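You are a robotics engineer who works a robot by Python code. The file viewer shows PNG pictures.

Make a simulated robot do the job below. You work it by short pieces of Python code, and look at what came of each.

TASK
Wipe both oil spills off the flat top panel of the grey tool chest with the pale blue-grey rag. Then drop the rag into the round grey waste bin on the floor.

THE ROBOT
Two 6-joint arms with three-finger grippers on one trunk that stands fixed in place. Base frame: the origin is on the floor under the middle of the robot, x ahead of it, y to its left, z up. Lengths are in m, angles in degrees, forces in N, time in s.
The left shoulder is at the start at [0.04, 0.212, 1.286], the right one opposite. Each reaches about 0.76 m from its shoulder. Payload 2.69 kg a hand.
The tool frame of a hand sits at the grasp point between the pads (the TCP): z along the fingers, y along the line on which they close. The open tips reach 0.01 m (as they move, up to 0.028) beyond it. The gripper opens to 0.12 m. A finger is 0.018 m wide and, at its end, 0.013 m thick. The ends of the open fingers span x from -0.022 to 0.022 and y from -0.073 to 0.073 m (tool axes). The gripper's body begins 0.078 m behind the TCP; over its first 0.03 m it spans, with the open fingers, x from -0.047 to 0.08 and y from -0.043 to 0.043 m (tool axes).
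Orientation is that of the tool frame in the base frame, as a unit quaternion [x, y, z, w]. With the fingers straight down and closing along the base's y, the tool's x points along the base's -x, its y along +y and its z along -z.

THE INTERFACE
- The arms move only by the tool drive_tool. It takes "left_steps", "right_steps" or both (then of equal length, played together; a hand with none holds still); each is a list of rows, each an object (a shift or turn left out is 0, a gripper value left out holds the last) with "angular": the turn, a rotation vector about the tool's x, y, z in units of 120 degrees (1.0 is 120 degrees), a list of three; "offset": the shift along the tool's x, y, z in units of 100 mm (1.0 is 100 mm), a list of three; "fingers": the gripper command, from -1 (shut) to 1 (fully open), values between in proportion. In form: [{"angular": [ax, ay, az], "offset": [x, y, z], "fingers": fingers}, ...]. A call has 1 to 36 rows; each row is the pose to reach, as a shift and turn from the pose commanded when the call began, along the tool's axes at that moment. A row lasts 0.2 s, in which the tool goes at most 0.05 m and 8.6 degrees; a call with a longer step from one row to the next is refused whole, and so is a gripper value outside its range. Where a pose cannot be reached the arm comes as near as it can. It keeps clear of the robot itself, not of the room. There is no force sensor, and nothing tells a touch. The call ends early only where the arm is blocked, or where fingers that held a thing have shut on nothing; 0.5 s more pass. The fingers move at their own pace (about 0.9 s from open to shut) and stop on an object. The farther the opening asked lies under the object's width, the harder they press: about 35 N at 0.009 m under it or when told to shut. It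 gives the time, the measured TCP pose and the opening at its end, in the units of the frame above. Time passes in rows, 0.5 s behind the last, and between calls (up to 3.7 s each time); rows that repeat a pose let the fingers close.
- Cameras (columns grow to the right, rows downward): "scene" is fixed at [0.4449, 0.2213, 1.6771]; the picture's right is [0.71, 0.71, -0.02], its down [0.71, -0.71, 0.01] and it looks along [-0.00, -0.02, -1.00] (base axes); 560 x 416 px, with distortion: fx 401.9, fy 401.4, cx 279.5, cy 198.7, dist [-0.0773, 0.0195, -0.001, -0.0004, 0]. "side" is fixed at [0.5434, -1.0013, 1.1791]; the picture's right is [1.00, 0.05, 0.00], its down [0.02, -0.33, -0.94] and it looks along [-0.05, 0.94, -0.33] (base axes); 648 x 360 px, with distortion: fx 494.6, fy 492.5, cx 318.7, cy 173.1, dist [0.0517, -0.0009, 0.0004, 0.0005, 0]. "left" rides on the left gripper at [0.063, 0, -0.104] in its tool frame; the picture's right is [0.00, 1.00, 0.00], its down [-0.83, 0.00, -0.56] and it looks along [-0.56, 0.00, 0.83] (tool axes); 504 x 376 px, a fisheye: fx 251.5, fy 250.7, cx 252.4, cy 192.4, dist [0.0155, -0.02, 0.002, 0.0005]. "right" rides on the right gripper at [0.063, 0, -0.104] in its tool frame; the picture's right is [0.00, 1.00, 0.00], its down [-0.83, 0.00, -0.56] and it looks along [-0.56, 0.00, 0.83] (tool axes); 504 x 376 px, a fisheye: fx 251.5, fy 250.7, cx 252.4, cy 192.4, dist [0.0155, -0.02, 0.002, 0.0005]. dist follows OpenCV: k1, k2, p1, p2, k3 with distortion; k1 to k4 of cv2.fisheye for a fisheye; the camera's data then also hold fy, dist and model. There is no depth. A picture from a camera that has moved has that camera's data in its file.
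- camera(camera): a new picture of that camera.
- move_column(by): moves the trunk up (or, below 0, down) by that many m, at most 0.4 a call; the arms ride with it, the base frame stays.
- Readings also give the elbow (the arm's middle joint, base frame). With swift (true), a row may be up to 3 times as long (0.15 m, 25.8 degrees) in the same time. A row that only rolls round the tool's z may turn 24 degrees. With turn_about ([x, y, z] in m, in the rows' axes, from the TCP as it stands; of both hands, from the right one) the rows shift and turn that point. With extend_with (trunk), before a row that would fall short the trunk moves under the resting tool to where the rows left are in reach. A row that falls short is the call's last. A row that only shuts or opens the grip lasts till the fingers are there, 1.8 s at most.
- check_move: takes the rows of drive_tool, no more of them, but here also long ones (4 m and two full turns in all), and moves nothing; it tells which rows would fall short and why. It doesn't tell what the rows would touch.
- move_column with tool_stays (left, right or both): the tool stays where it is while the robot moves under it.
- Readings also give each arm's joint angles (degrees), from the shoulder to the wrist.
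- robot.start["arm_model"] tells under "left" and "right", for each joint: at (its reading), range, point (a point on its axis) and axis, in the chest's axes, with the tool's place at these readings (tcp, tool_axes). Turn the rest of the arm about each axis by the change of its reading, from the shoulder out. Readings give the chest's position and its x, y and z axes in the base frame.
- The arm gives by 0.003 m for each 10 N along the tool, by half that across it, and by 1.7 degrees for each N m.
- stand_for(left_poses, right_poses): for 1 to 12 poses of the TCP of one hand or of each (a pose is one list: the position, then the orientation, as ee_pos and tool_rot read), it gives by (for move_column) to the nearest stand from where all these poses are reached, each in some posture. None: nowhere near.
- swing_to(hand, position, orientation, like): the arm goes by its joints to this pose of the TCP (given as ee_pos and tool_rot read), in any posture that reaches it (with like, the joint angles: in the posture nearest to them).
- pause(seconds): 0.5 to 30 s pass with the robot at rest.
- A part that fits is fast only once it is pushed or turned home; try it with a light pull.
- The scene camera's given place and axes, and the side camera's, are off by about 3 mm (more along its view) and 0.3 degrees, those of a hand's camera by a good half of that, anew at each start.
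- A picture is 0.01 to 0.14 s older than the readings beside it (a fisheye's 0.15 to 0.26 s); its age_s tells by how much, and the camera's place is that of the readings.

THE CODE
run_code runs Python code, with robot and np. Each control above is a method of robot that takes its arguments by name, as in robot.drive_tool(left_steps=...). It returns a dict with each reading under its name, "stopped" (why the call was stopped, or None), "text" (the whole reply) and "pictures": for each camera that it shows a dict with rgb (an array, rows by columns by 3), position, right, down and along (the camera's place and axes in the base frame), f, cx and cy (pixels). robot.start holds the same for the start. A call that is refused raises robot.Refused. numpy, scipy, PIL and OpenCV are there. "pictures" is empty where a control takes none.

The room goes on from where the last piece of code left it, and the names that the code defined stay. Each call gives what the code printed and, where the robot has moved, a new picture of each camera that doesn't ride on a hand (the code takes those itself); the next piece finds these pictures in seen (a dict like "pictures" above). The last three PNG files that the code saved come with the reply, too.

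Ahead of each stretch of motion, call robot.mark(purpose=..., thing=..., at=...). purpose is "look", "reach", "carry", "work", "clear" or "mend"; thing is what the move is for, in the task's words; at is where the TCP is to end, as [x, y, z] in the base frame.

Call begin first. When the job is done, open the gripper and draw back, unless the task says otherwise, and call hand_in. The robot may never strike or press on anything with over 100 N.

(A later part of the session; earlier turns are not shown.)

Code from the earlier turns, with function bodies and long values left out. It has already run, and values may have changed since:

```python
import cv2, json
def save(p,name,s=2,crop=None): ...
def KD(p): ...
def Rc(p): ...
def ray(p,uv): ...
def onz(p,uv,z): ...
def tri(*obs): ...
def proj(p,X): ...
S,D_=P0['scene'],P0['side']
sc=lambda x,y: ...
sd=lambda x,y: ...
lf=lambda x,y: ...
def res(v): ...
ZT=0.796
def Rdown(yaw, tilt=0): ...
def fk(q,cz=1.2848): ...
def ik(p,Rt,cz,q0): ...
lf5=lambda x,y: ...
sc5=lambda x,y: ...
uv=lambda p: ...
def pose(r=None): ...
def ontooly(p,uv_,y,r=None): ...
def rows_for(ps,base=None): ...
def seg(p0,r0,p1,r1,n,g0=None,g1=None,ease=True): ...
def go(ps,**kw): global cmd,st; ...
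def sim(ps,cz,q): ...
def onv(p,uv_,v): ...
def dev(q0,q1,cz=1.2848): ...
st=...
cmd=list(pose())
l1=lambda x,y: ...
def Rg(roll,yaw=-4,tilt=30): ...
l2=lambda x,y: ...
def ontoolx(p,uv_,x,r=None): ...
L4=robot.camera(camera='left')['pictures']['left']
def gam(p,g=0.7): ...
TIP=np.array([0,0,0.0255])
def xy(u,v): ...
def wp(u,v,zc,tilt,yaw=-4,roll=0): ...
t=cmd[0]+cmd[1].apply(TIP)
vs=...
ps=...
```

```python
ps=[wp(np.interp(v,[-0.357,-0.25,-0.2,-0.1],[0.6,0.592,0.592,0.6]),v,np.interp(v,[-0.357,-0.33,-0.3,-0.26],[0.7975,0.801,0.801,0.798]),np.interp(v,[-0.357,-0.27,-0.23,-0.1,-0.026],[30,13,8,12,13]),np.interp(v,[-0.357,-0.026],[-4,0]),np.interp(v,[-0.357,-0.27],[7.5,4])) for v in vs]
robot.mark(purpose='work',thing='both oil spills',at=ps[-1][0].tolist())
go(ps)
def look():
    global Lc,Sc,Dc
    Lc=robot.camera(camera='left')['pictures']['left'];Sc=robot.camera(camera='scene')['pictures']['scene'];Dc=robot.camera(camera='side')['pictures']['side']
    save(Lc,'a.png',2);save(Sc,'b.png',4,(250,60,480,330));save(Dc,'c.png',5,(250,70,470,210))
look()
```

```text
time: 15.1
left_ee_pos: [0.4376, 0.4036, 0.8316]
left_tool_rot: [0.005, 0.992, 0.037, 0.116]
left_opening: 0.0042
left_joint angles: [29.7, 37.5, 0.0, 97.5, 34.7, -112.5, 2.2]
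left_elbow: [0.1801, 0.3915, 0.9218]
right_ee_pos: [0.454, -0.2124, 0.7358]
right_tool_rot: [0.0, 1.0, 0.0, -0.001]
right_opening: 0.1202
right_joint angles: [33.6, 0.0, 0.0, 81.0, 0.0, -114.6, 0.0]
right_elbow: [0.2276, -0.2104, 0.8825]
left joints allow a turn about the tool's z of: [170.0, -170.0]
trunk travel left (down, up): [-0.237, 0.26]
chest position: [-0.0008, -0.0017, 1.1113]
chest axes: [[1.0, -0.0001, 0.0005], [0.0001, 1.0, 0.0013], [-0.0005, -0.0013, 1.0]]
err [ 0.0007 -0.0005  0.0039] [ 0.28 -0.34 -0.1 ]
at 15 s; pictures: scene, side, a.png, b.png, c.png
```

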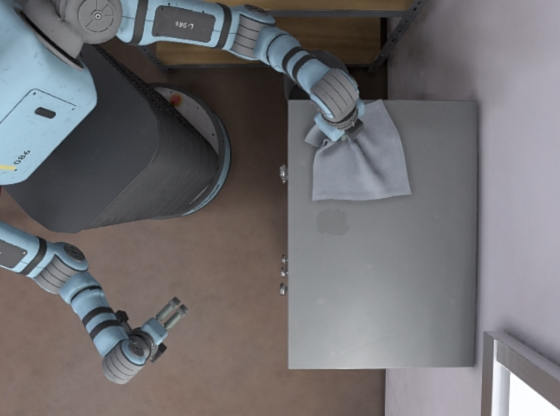

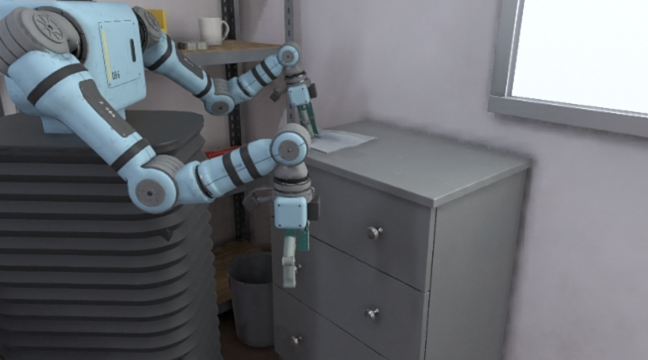

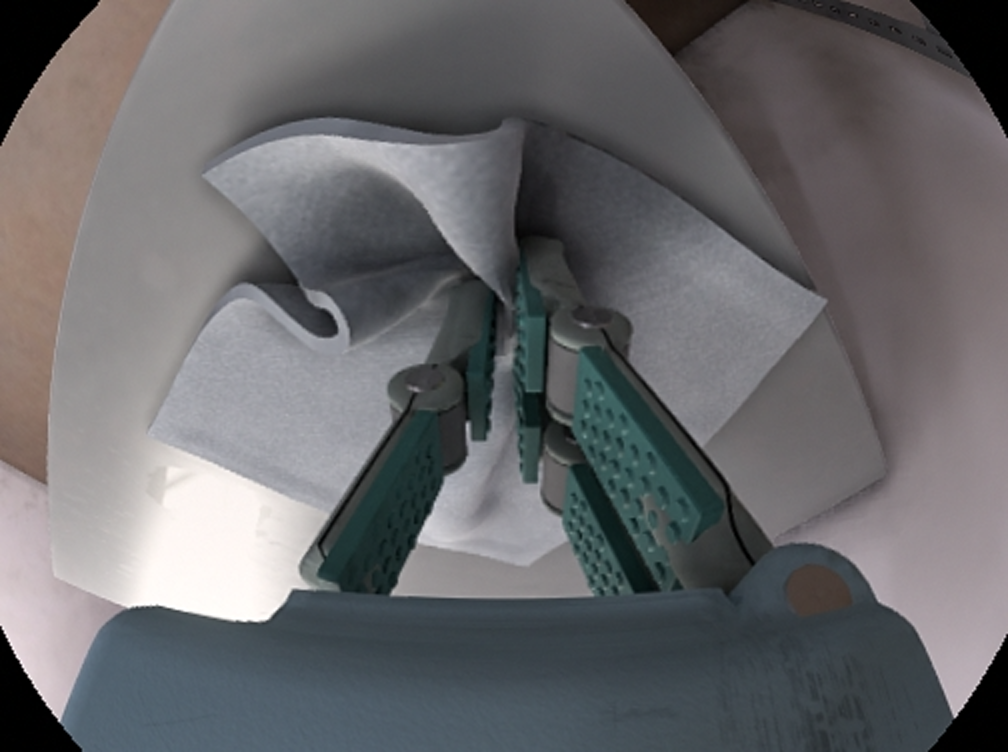

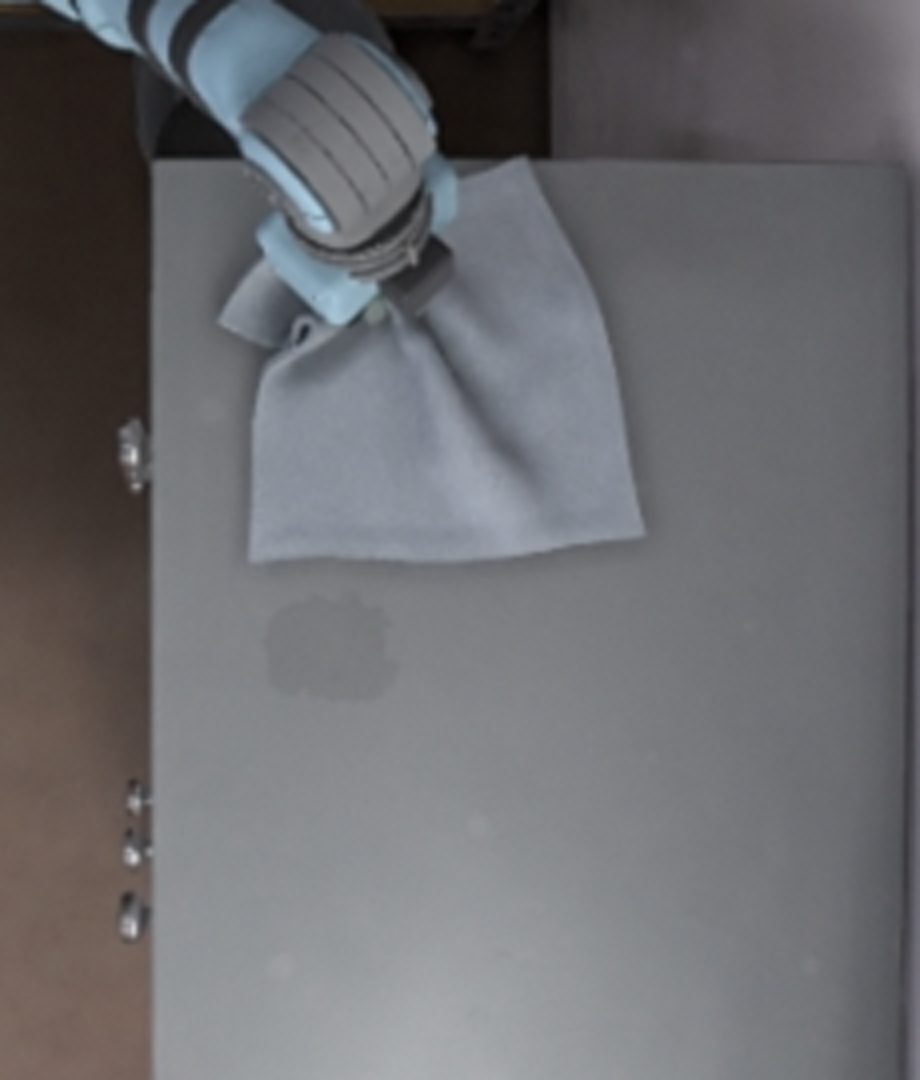

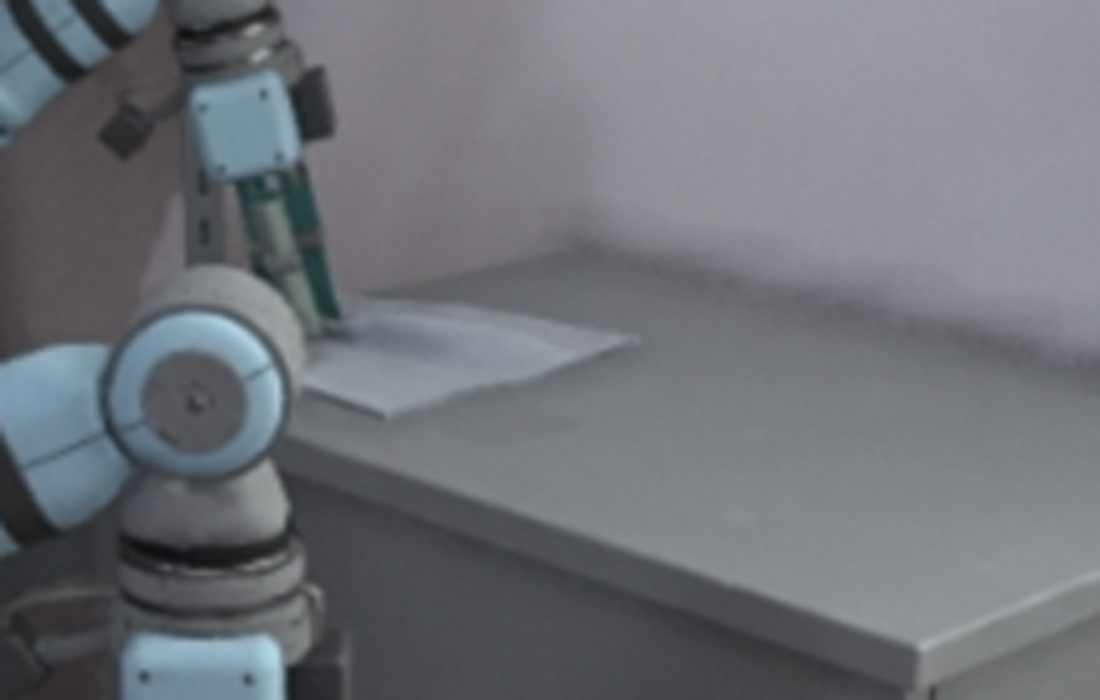

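```python
def film(p,name='b.png',lo=0.85,hi=1.05):
    im=np.array(p['rgb']).astype(float)[102:290,292:400]
    g=cv2.GaussianBlur(im,(0,0),1.0)
    H,W=g.shape[:2];yy,xx=np.mgrid[:H,:W];yy=yy/H;xx=xx/W
    A=np.stack([xx**i*yy**j for i in range(3) for j in range(4)],-1).reshape(H*W,-1)
    y=g.reshape(-1,3);m=(np.abs(y[:,2]-y[:,0]-np.median(y[:,2]-y[:,0]))<4)
    for it in range(12):
        c=np.linalg.lstsq(A[m],y[m],rcond=None)[0];r=y/(A@c);m=np.abs(r-1).max(1)<max(0.02,0.15*0.7**it)
    r=r.reshape(H,W,3)
    save((np.clip((r-lo)/(hi-lo),0,1)*255),name,5)
    print('A',r[152-102:164-102,328-292:344-292].mean((0,1)).round(3),'B',r[216-102:228-102,324-292:340-292].mean((0,1)).round(3))
    return r
S1=Sc;film(S,'x.png');film(S1,'x.png')
def wq(u,v,zc=0.798):
    return wp(u,v,zc,np.interp(v,[-0.31,-0.27,-0.23,-0.1,-0.026],[15,11,9,13,14])+max(0,(0.59-u))*60*(v>-0.25),np.interp(v,[-0.357,-0.026],[-4,0]),4)
vs=[-0.034,-0.048,-0.064,-0.08,-0.096,-0.112,-0.13,-0.15,-0.17,-0.188,-0.204,-0.22,-0.236,-0.252,-0.268,-0.284,-0.298,-0.308]
ps=[wq(np.interp(v,[-0.2,-0.1,-0.05,-0.026],[0.565,0.573,0.575,0.6]),v) for v in vs]
print(robot.check_move(left_steps=rows_for(ps))['text'])
robot.mark(purpose='work',thing='both oil spills',at=ps[-1][0].tolist())
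go(ps);look();S2=Sc;film(Sc,'c.png');
```

```text
A [0.85  0.855 0.696] B [0.841 0.847 0.718]
A [1.199 1.234 1.282] B [0.94  0.937 0.93 ]
left hand would fall short: row 4, 5, 6, 7, 8 (row 4: joint 5 at its end (1 is at the shoulder); short by 0.018 m and 1.0 degrees; another posture of the arm reaches the last pose; with extend_with the robot looks for a place from which the rows are in reach)
time: 16.0
left_ee_pos: [0.4389, 0.3664, 0.8308]
left_tool_rot: [0.006, 0.991, 0.039, 0.126]
left_opening: 0.0042
left_joint angles: [29.8, 30.9, 0.0, 102.3, 28.6, -116.3, 3.6]
left_elbow: [0.186, 0.3618, 0.908]
left hand out of reach, approached as far as the arm can: row 3 (row 3: joint 5 at its end (1 is at the shoulder); short by 0.007 m and 0.0 degrees)
right_ee_pos: [0.4524, -0.2118, 0.7366]
right_tool_rot: [0.0, 1.0, -0.001, 0.0]
right_opening: 0.1202
right_joint angles: [33.5, 0.0, 0.0, 81.0, 0.0, -114.5, 0.1]
right_elbow: [0.224, -0.2114, 0.8872]
left joints allow a turn about the tool's z of: [170.0, -160.0]
trunk travel left (down, up): [-0.237, 0.26]
chest position: [-0.0015, -0.001, 1.1116]
chest axes: [[1.0, 0.0006, 0.0015], [-0.0006, 1.0, 0.0004], [-0.0015, -0.0004, 1.0]]
err [-0.1718  0.186   0.0026] [0.53 0.3  3.31]
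A [0.97  1.008 1.041] B [0.934 0.931 0.925]
at 16 s; pictures: scene, side, a.png, b.png, c.png
```

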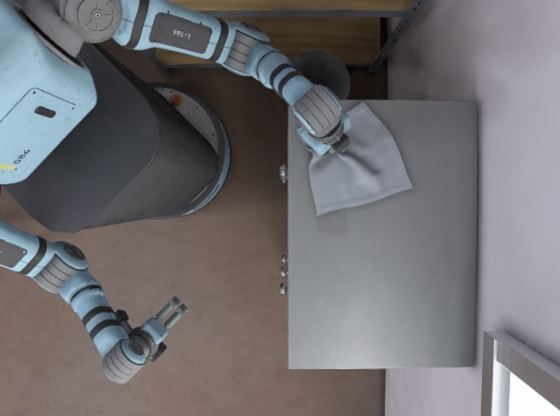

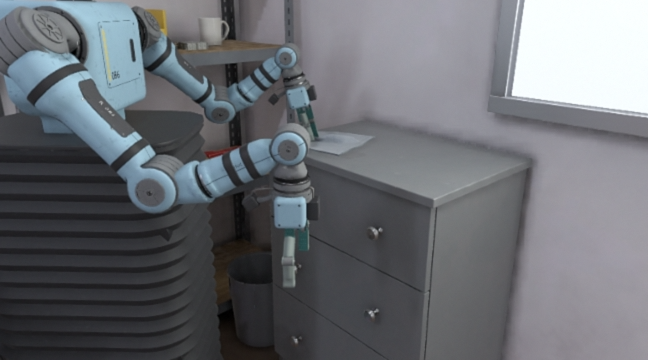

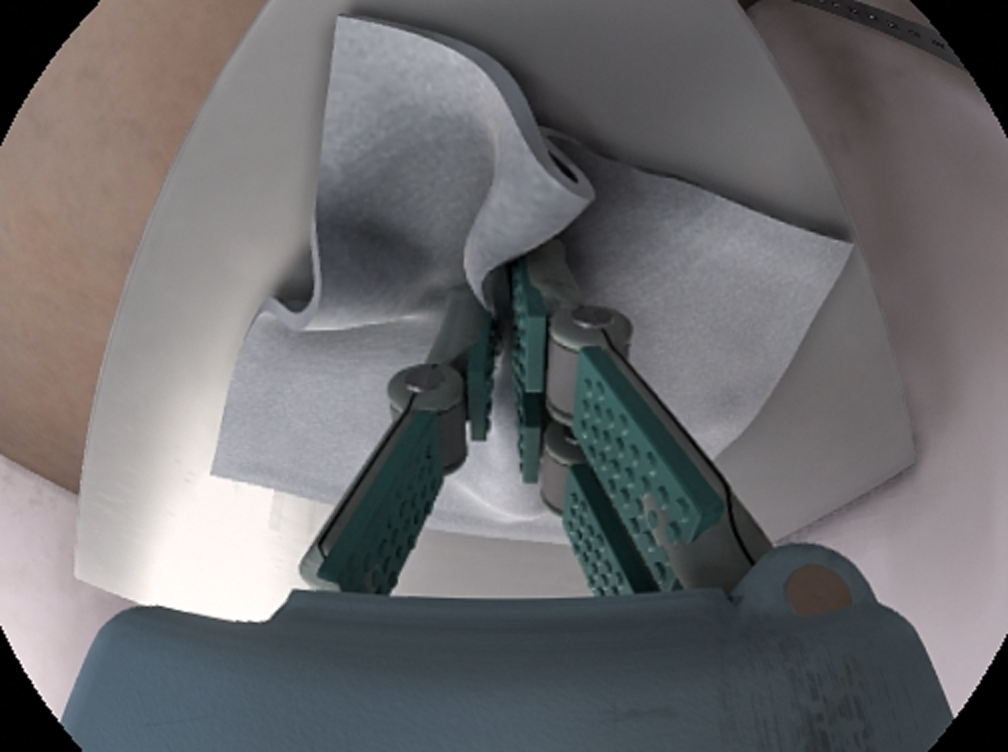

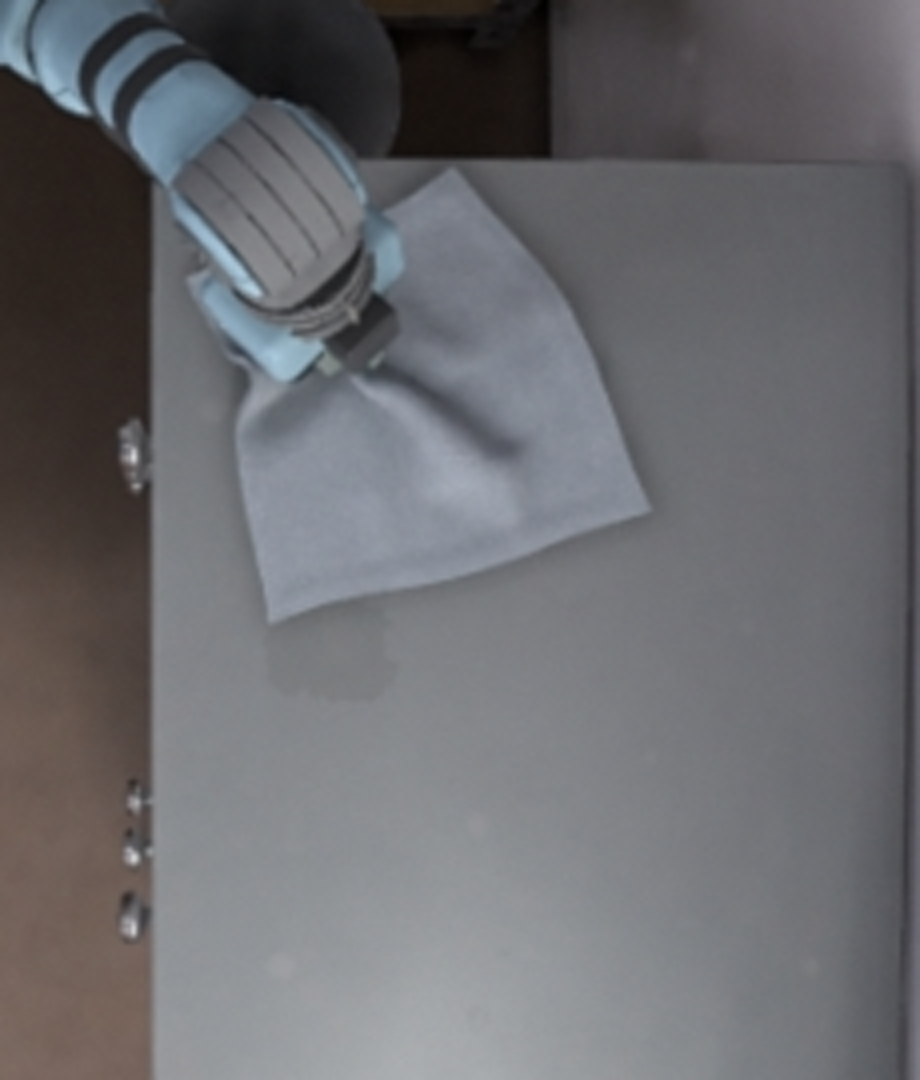

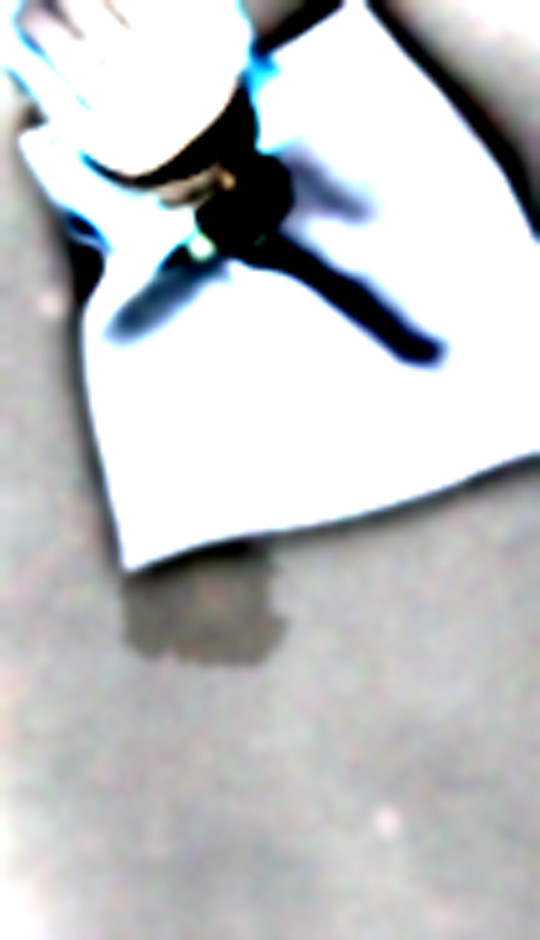

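```python
print(st['stopped'],ps[2][0],ps[2][1].as_quat())
robot.mark(purpose='work',thing='both oil spills',at=ps[-1][0].tolist())
st=robot.move_column(by=0.05,tool_stays='left');print(st['text'])
```

```text
None [0.4450814  0.35926379 0.82811513] [0.00835338 0.99146285 0.03412061 0.12556842]
time: 17.5
left_ee_pos: [0.4391, 0.3661, 0.8308]
left_tool_rot: [0.006, 0.991, 0.039, 0.127]
left_opening: 0.0042
left_joint angles: [24.2, 29.2, 0.0, 98.8, 25.7, -107.6, 1.9]
left_elbow: [0.1719, 0.3561, 0.9378]
right_ee_pos: [0.4532, -0.2146, 0.7851]
right_tool_rot: [0.0, 1.0, -0.001, 0.0]
right_opening: 0.1202
right_joint angles: [33.5, 0.1, 0.0, 81.1, 0.1, -114.6, 0.0]
right_elbow: [0.225, -0.2142, 0.9312]
trunk travel left (down, up): [-0.287, 0.21]
chest position: [-0.0016, -0.0009, 1.1604]
chest axes: [[1.0, 0.0, 0.0015], [0.0, 1.0, 0.0006], [-0.0015, -0.0006, 1.0]]
at 17 s; pictures: scene, side
```

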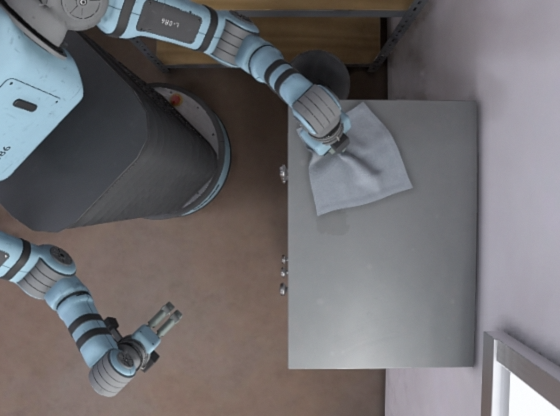

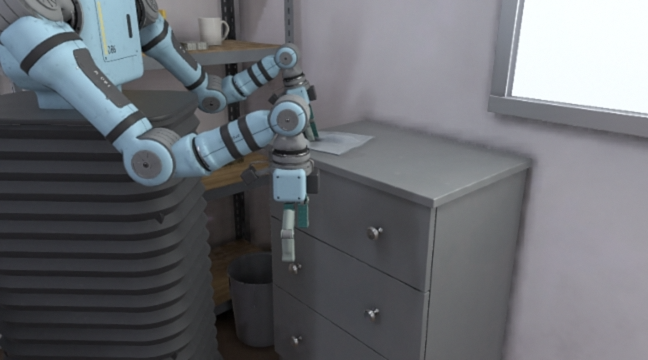

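```python
cmd=[np.array([0.439,0.366,0.8275]),ps[2][1]]
def wq(u,v,zc=0.7975):
    x=xy(u,v)[0]
    return wp(u,v,zc,np.interp(x,[0.43,0.46,0.5,0.56,0.59,0.62,0.65],[13,11,9,8,12,18,26]),np.interp(v,[-0.357,-0.026],[-4,0]),4)
def safe_go(ps,purpose,thing):
    t=robot.check_move(left_steps=rows_for(ps))['text'];print(t)
    if 'every row is in reach' not in t: return False
    robot.mark(purpose=purpose,thing=thing,at=np.array(ps[-1][0]).tolist())
    go(ps);return True
vs=[-0.068,-0.082,-0.097,-0.113,-0.13,-0.15,-0.17,-0.188,-0.204,-0.22,-0.236,-0.252,-0.268,-0.284,-0.298,-0.308]
ps=[wq(np.interp(v,[-0.2,-0.1,-0.05],[0.565,0.573,0.575]),v) for v in vs]
if safe_go(ps,'work','both oil spills'):
    look();S2=Sc;film(Sc,'c.png');
```

```text
every row is in reach
time: 21.1
left_ee_pos: [0.6106, 0.1798, 0.8323]
left_tool_rot: [0.035, 0.987, 0.034, 0.154]
left_opening: 0.0042
left_joint angles: [59.0, -5.0, 0.0, 39.5, -7.1, -81.0, -0.2]
left_elbow: [0.3052, 0.1861, 1.0314]
right_ee_pos: [0.4535, -0.2141, 0.7856]
right_tool_rot: [0.0, 1.0, -0.001, 0.0]
right_opening: 0.1202
right_joint angles: [33.6, 0.0, 0.0, 81.1, 0.0, -114.7, 0.0]
right_elbow: [0.223, -0.2112, 0.9298]
left joints allow a turn about the tool's z of: [170.0, -170.0]
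trunk travel left (down, up): [-0.287, 0.21]
chest position: [-0.0014, -0.0004, 1.1603]
chest axes: [[1.0, 0.0, 0.0013], [0.0, 1.0, 0.0001], [-0.0013, -0.0001, 1.0]]
err [ 0.001  -0.0007  0.0039] [ 0.46 -0.17  0.03]
A [0.97  0.966 0.958] B [0.925 0.926 0.928]
at 21 s; pictures: scene, side, a.png, b.png, c.png
```

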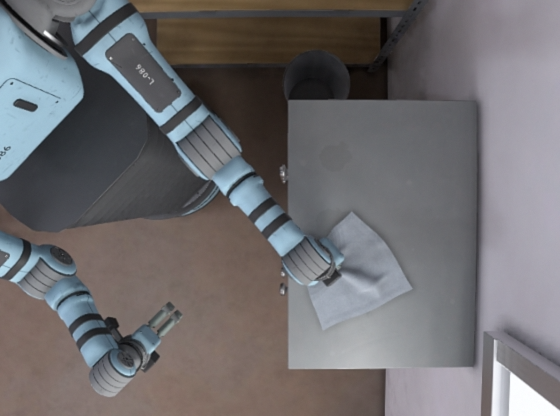

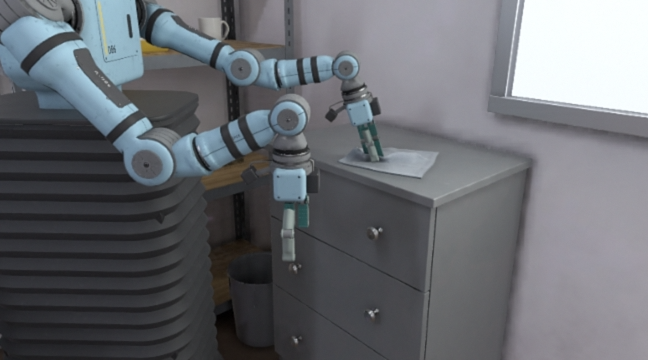

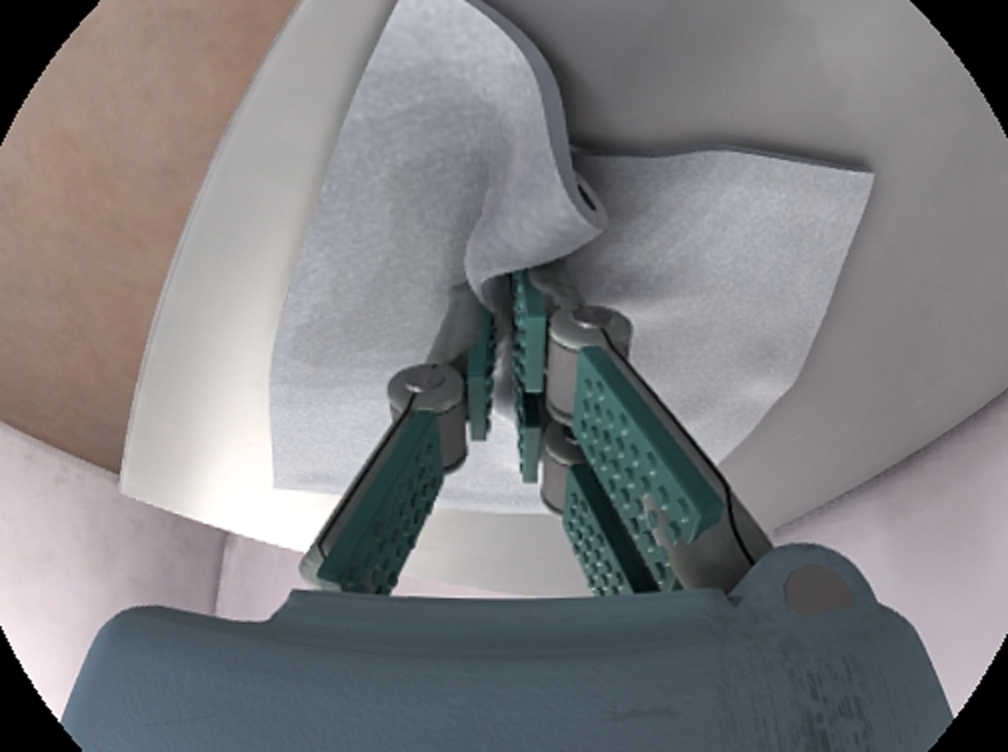

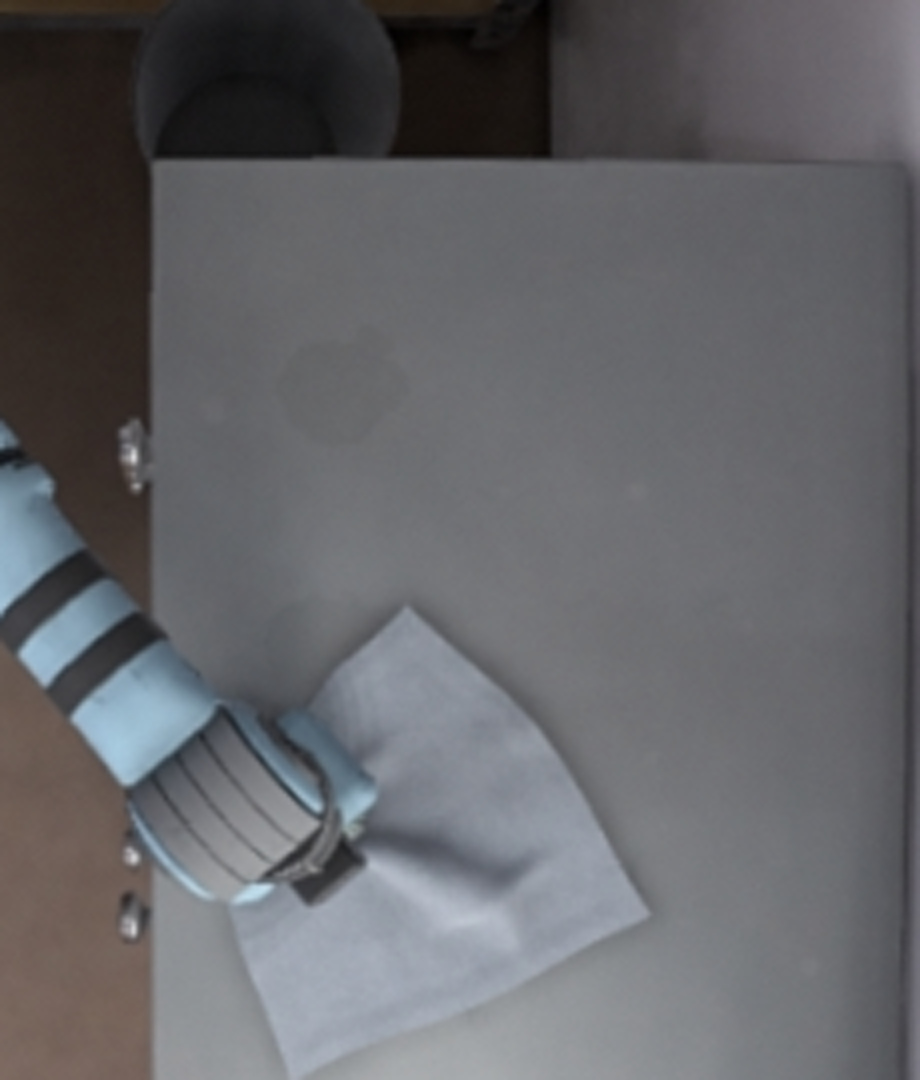

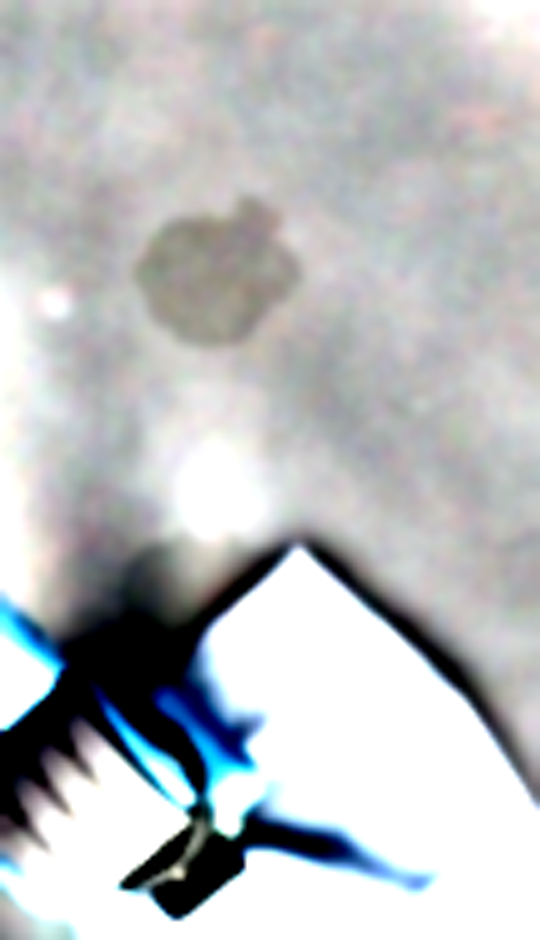

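```python
def loops(uc,vc,r,n,a0=0,k=8):
    return [(uc+r*np.cos(np.radians(a0+360*i/k)),vc+r*np.sin(np.radians(a0+360*i/k))) for i in range(int(n*k)+1)]
print(uv(onz(S,(332,221),ZT)),uv(onz(S,(335.5,157),ZT)))
pts=[(0.572,-0.296),(0.583,-0.28),(0.592,-0.261),(0.597,-0.241)]+loops(0.574,-0.221,0.024,2)+[(0.599,-0.2),(0.6,-0.178)]
ok=safe_go([wq(*p) for p in pts],'work','oil spill nearer the middle')
if ok:
    pts=[(0.602,-0.154),(0.604,-0.13),(0.605,-0.105)]+loops(0.582,-0.08,0.024,2)+[(0.605,-0.06),(0.602,-0.04),(0.6,-0.026)]
    safe_go([wq(*p) for p in pts],'work','oil spill nearer the bin')
look();S3=Sc;film(Sc,'c.png');
```

```text
(np.float64(0.572), np.float64(-0.219)) (np.float64(0.58), np.float64(-0.078))
every row is in reach
time: 26.3
left_ee_pos: [0.551, 0.2948, 0.8313]
left_tool_rot: [0.02, 0.996, 0.034, 0.078]
left_opening: 0.0042
left_joint angles: [50.9, 8.9, 0.0, 57.2, 3.0, -98.9, -8.0]
left_elbow: [0.2812, 0.2578, 0.9977]
right_ee_pos: [0.4543, -0.2123, 0.785]
right_tool_rot: [0.0, 1.0, 0.0, -0.001]
right_opening: 0.1202
right_joint angles: [33.5, 0.0, 0.0, 81.2, 0.0, -114.8, 0.0]
right_elbow: [0.223, -0.2112, 0.9298]
left joints allow a turn about the tool's z of: [160.0, -180.0]
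trunk travel left (down, up): [-0.287, 0.21]
chest position: [-0.0004, -0.001, 1.1605]
chest axes: [[1.0, 0.0, 0.0003], [0.0, 1.0, 0.0012], [-0.0003, -0.0012, 1.0]]
err [ 0.0045 -0.002   0.0055] [ 0.04 -0.72 -0.2 ]
every row is in reach
time: 31.3
left_ee_pos: [0.4405, 0.4008, 0.8315]
left_tool_rot: [0.005, 0.993, 0.035, 0.112]
left_opening: 0.0042
left_joint angles: [25.4, 34.6, 0.0, 93.0, 31.0, -105.0, -0.4]
left_elbow: [0.1698, 0.3787, 0.9521]
right_ee_pos: [0.4543, -0.2123, 0.7852]
right_tool_rot: [0.0, 1.0, 0.0, -0.001]
right_opening: 0.1202
right_joint angles: [33.6, 0.0, 0.0, 81.1, 0.0, -114.7, 0.0]
right_elbow: [0.223, -0.2112, 0.9298]
left joints allow a turn about the tool's z of: [170.0, -170.0]
trunk travel left (down, up): [-0.287, 0.21]
chest position: [-0.0008, -0.0011, 1.1605]
chest axes: [[1.0, -0.0001, 0.0008], [0.0001, 1.0, 0.0012], [-0.0008, -0.0012, 1.0]]
err [ 0.0032 -0.0033  0.0045] [ 0.05 -0.71 -0.17]
A [1.086 1.117 1.168] B [0.989 0.986 0.985]
at 31 s; pictures: scene, side, a.png, b.png, c.png
```

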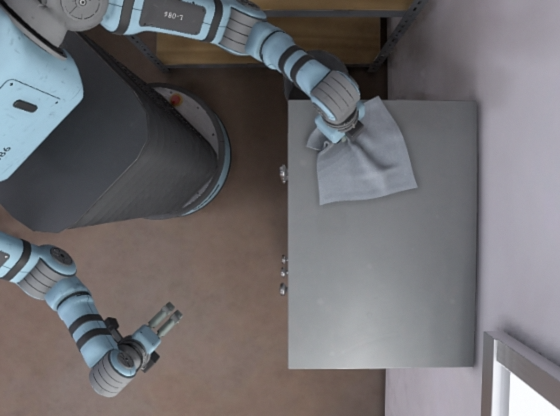

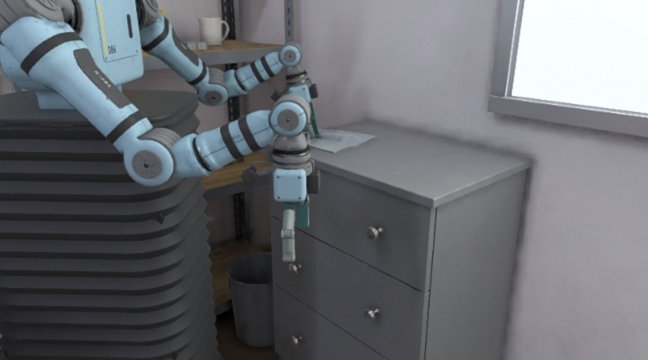

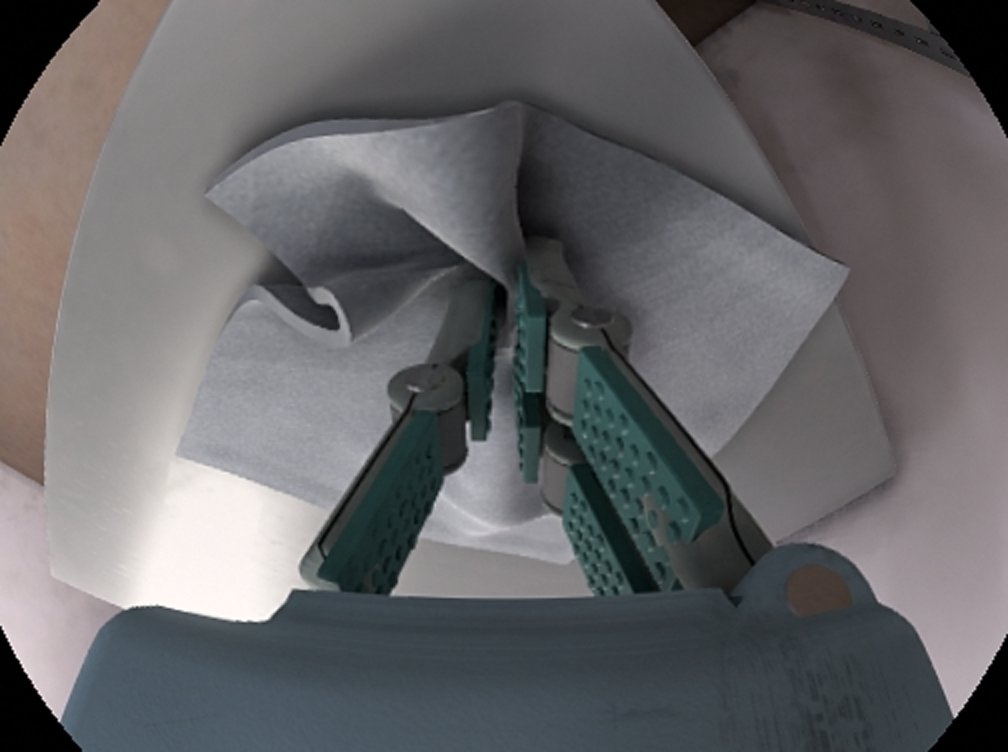

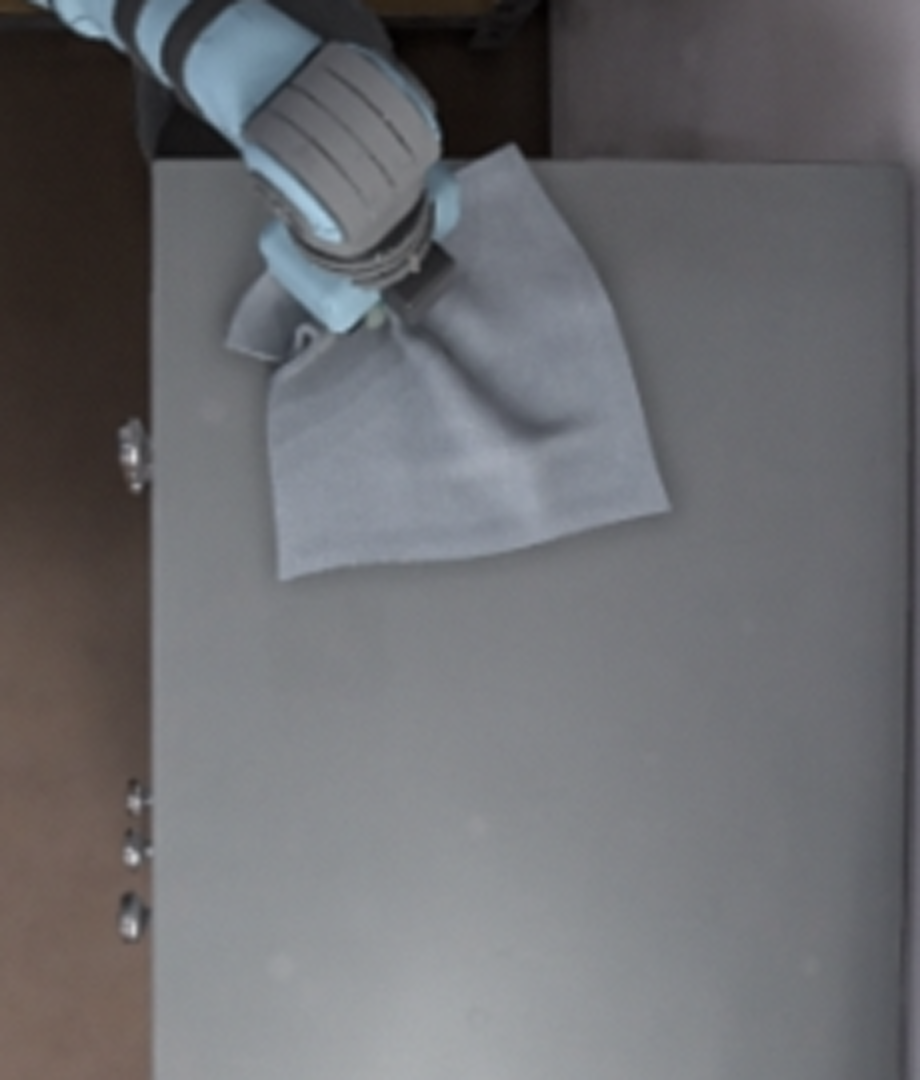

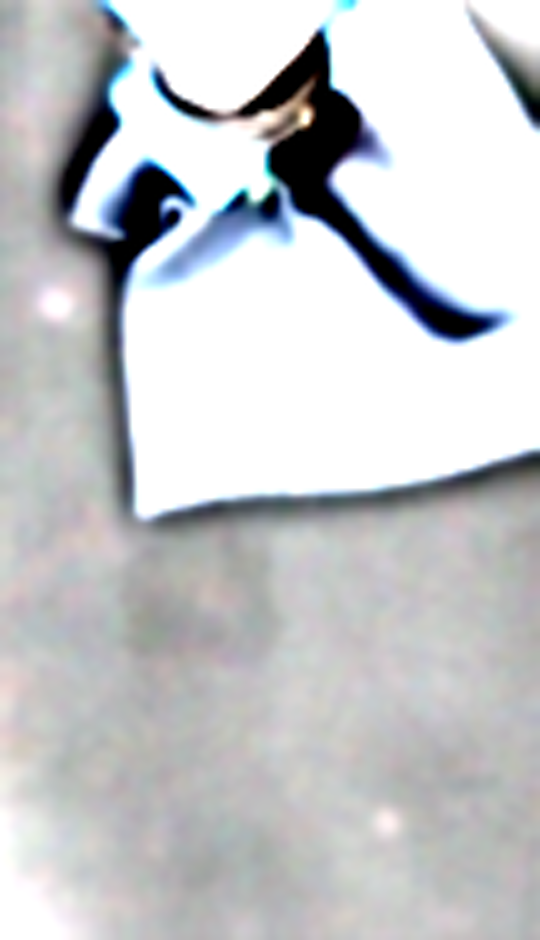

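```python
def avg(cam,n=8):
    ims=[np.array(robot.camera(camera=cam)['pictures'][cam]['rgb']).astype(float) for i in range(n)]
    print(cam,'diff',np.abs(ims[0]-ims[1]).mean());return np.mean(ims,0)
def local(im,box,lo=0.95,hi=1.03,rad=20,c=None):
    a=cv2.GaussianBlur(np.array(im,float),(0,0),0.8)[box[1]:box[3],box[0]:box[2]]
    H,W=a.shape[:2];yy,xx=np.mgrid[:H,:W]
    m=(np.hypot(xx+box[0]-c[0],yy+box[1]-c[1])>rad).ravel()
    A=np.stack([(xx/W)**i*(yy/H)**j for i in range(3) for j in range(3) if i+j<3],-1).reshape(H*W,-1);y=a.reshape(-1,3);mm=m
    for it in range(6):
        r=y/(A@np.linalg.lstsq(A[mm],y[mm],rcond=None)[0]);mm=m&(np.abs(r-1).max(1)<max(0.015,0.1*0.6**it))
    r=r.reshape(H,W,3);print(r[np.hypot(xx+box[0]-c[0],yy+box[1]-c[1])<12].mean(0).round(4))
    return np.clip((r-lo)/(hi-lo),0,1)*255
a3=avg('scene')
bx=(298,205,372,255)
save(np.vstack([local(S1['rgb'],bx,0.9,1.03,c=(332,221)),local(a3,bx,c=(332,221))]),'a.png',9)
l3=avg('left');save(np.clip((l3-150)*2.4,0,255),'b.png',7,(40,210,180,310))
```

```text
scene diff 0.8009543841575092
[0.9373 0.9349 0.928 ]
[0.9785 0.9781 0.9743]
left diff 1.037355412022965
at 31 s; pictures: a.png, b.png
```

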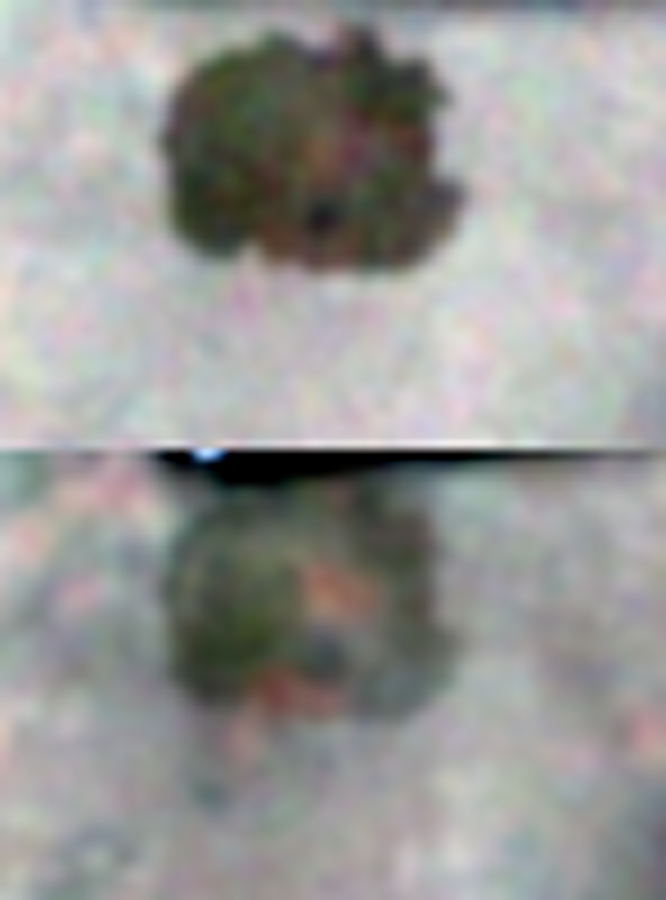

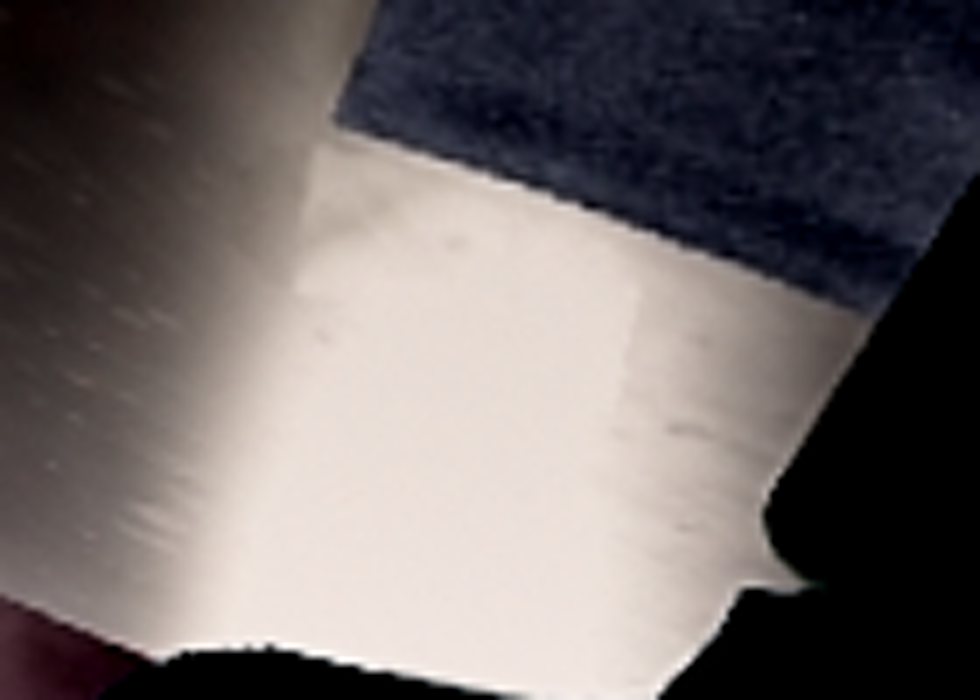

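```python
zc=0.796
pts=[(0.585,-0.03),(0.568,-0.043),(0.557,-0.062),(0.555,-0.083),(0.555,-0.105),(0.554,-0.128),(0.552,-0.151),(0.549,-0.174),(0.546,-0.197)]+loops(0.575,-0.221,0.031,2.5,180,10)
ok=safe_go([wq(*p,zc) for p in pts],'work','oil spill nearer the middle')
if ok:
    pts=[(0.604,-0.197),(0.604,-0.174),(0.606,-0.151),(0.609,-0.128),(0.612,-0.104)]+loops(0.583,-0.08,0.031,2,0,10)+[(0.611,-0.06),(0.605,-0.04),(0.6,-0.024)]
    ok=safe_go([wq(*p,zc) for p in pts],'work','oil spill nearer the bin')
    look();S4=Sc;a4=avg('scene');save(np.vstack([local(a3,bx,c=(332,221)),local(a4,bx,c=(332,221))]),'c.png',9)
```

```text
every row is in reach
time: 38.8
left_ee_pos: [0.5823, 0.2674, 0.8315]
left_tool_rot: [0.025, 0.993, 0.032, 0.106]
left_opening: 0.0042
left_joint angles: [56.0, 5.3, 0.0, 46.8, 0.5, -90.5, -6.9]
left_elbow: [0.2991, 0.2355, 1.0196]
right_ee_pos: [0.4542, -0.2121, 0.7851]
right_tool_rot: [0.0, 1.0, -0.001, -0.001]
right_opening: 0.1202
right_joint angles: [33.6, 0.0, 0.0, 81.1, 0.0, -114.7, 0.0]
right_elbow: [0.223, -0.2112, 0.9298]
left joints allow a turn about the tool's z of: [160.0, -180.0]
trunk travel left (down, up): [-0.287, 0.21]
chest position: [-0.0013, -0.0008, 1.1599]
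chest axes: [[1.0, -0.0004, 0.001], [0.0004, 1.0, 0.0009], [-0.001, -0.0009, 1.0]]
err [ 0.0026 -0.0033  0.0062] [-0.08 -0.79 -0.16]
every row is in reach
time: 44.9
left_ee_pos: [0.4389, 0.4032, 0.8326]
left_tool_rot: [0.006, 0.993, 0.036, 0.113]
left_opening: 0.0042
left_joint angles: [25.4, 34.9, 0.0, 92.8, 31.1, -104.7, -0.5]
left_elbow: [0.1674, 0.3796, 0.9541]
right_ee_pos: [0.4544, -0.2123, 0.7851]
right_tool_rot: [0.0, 1.0, 0.0, -0.001]
right_opening: 0.1202
right_joint angles: [33.6, 0.1, 0.0, 81.0, 0.1, -114.7, 0.0]
right_elbow: [0.223, -0.2112, 0.9298]
left joints allow a turn about the tool's z of: [170.0, -170.0]
trunk travel left (down, up): [-0.287, 0.21]
chest position: [-0.0012, -0.0009, 1.1599]
chest axes: [[1.0, 0.0, 0.0008], [0.0, 1.0, 0.0009], [-0.0008, -0.0009, 1.0]]
err [ 0.0031 -0.0024  0.0071] [ 0.18 -0.72 -0.27]
scene diff 0.8019502632783883
[0.9785 0.9781 0.9743]
[0.9957 0.9944 0.9946]
at 45 s; pictures: scene, side, a.png, b.png, c.png
```

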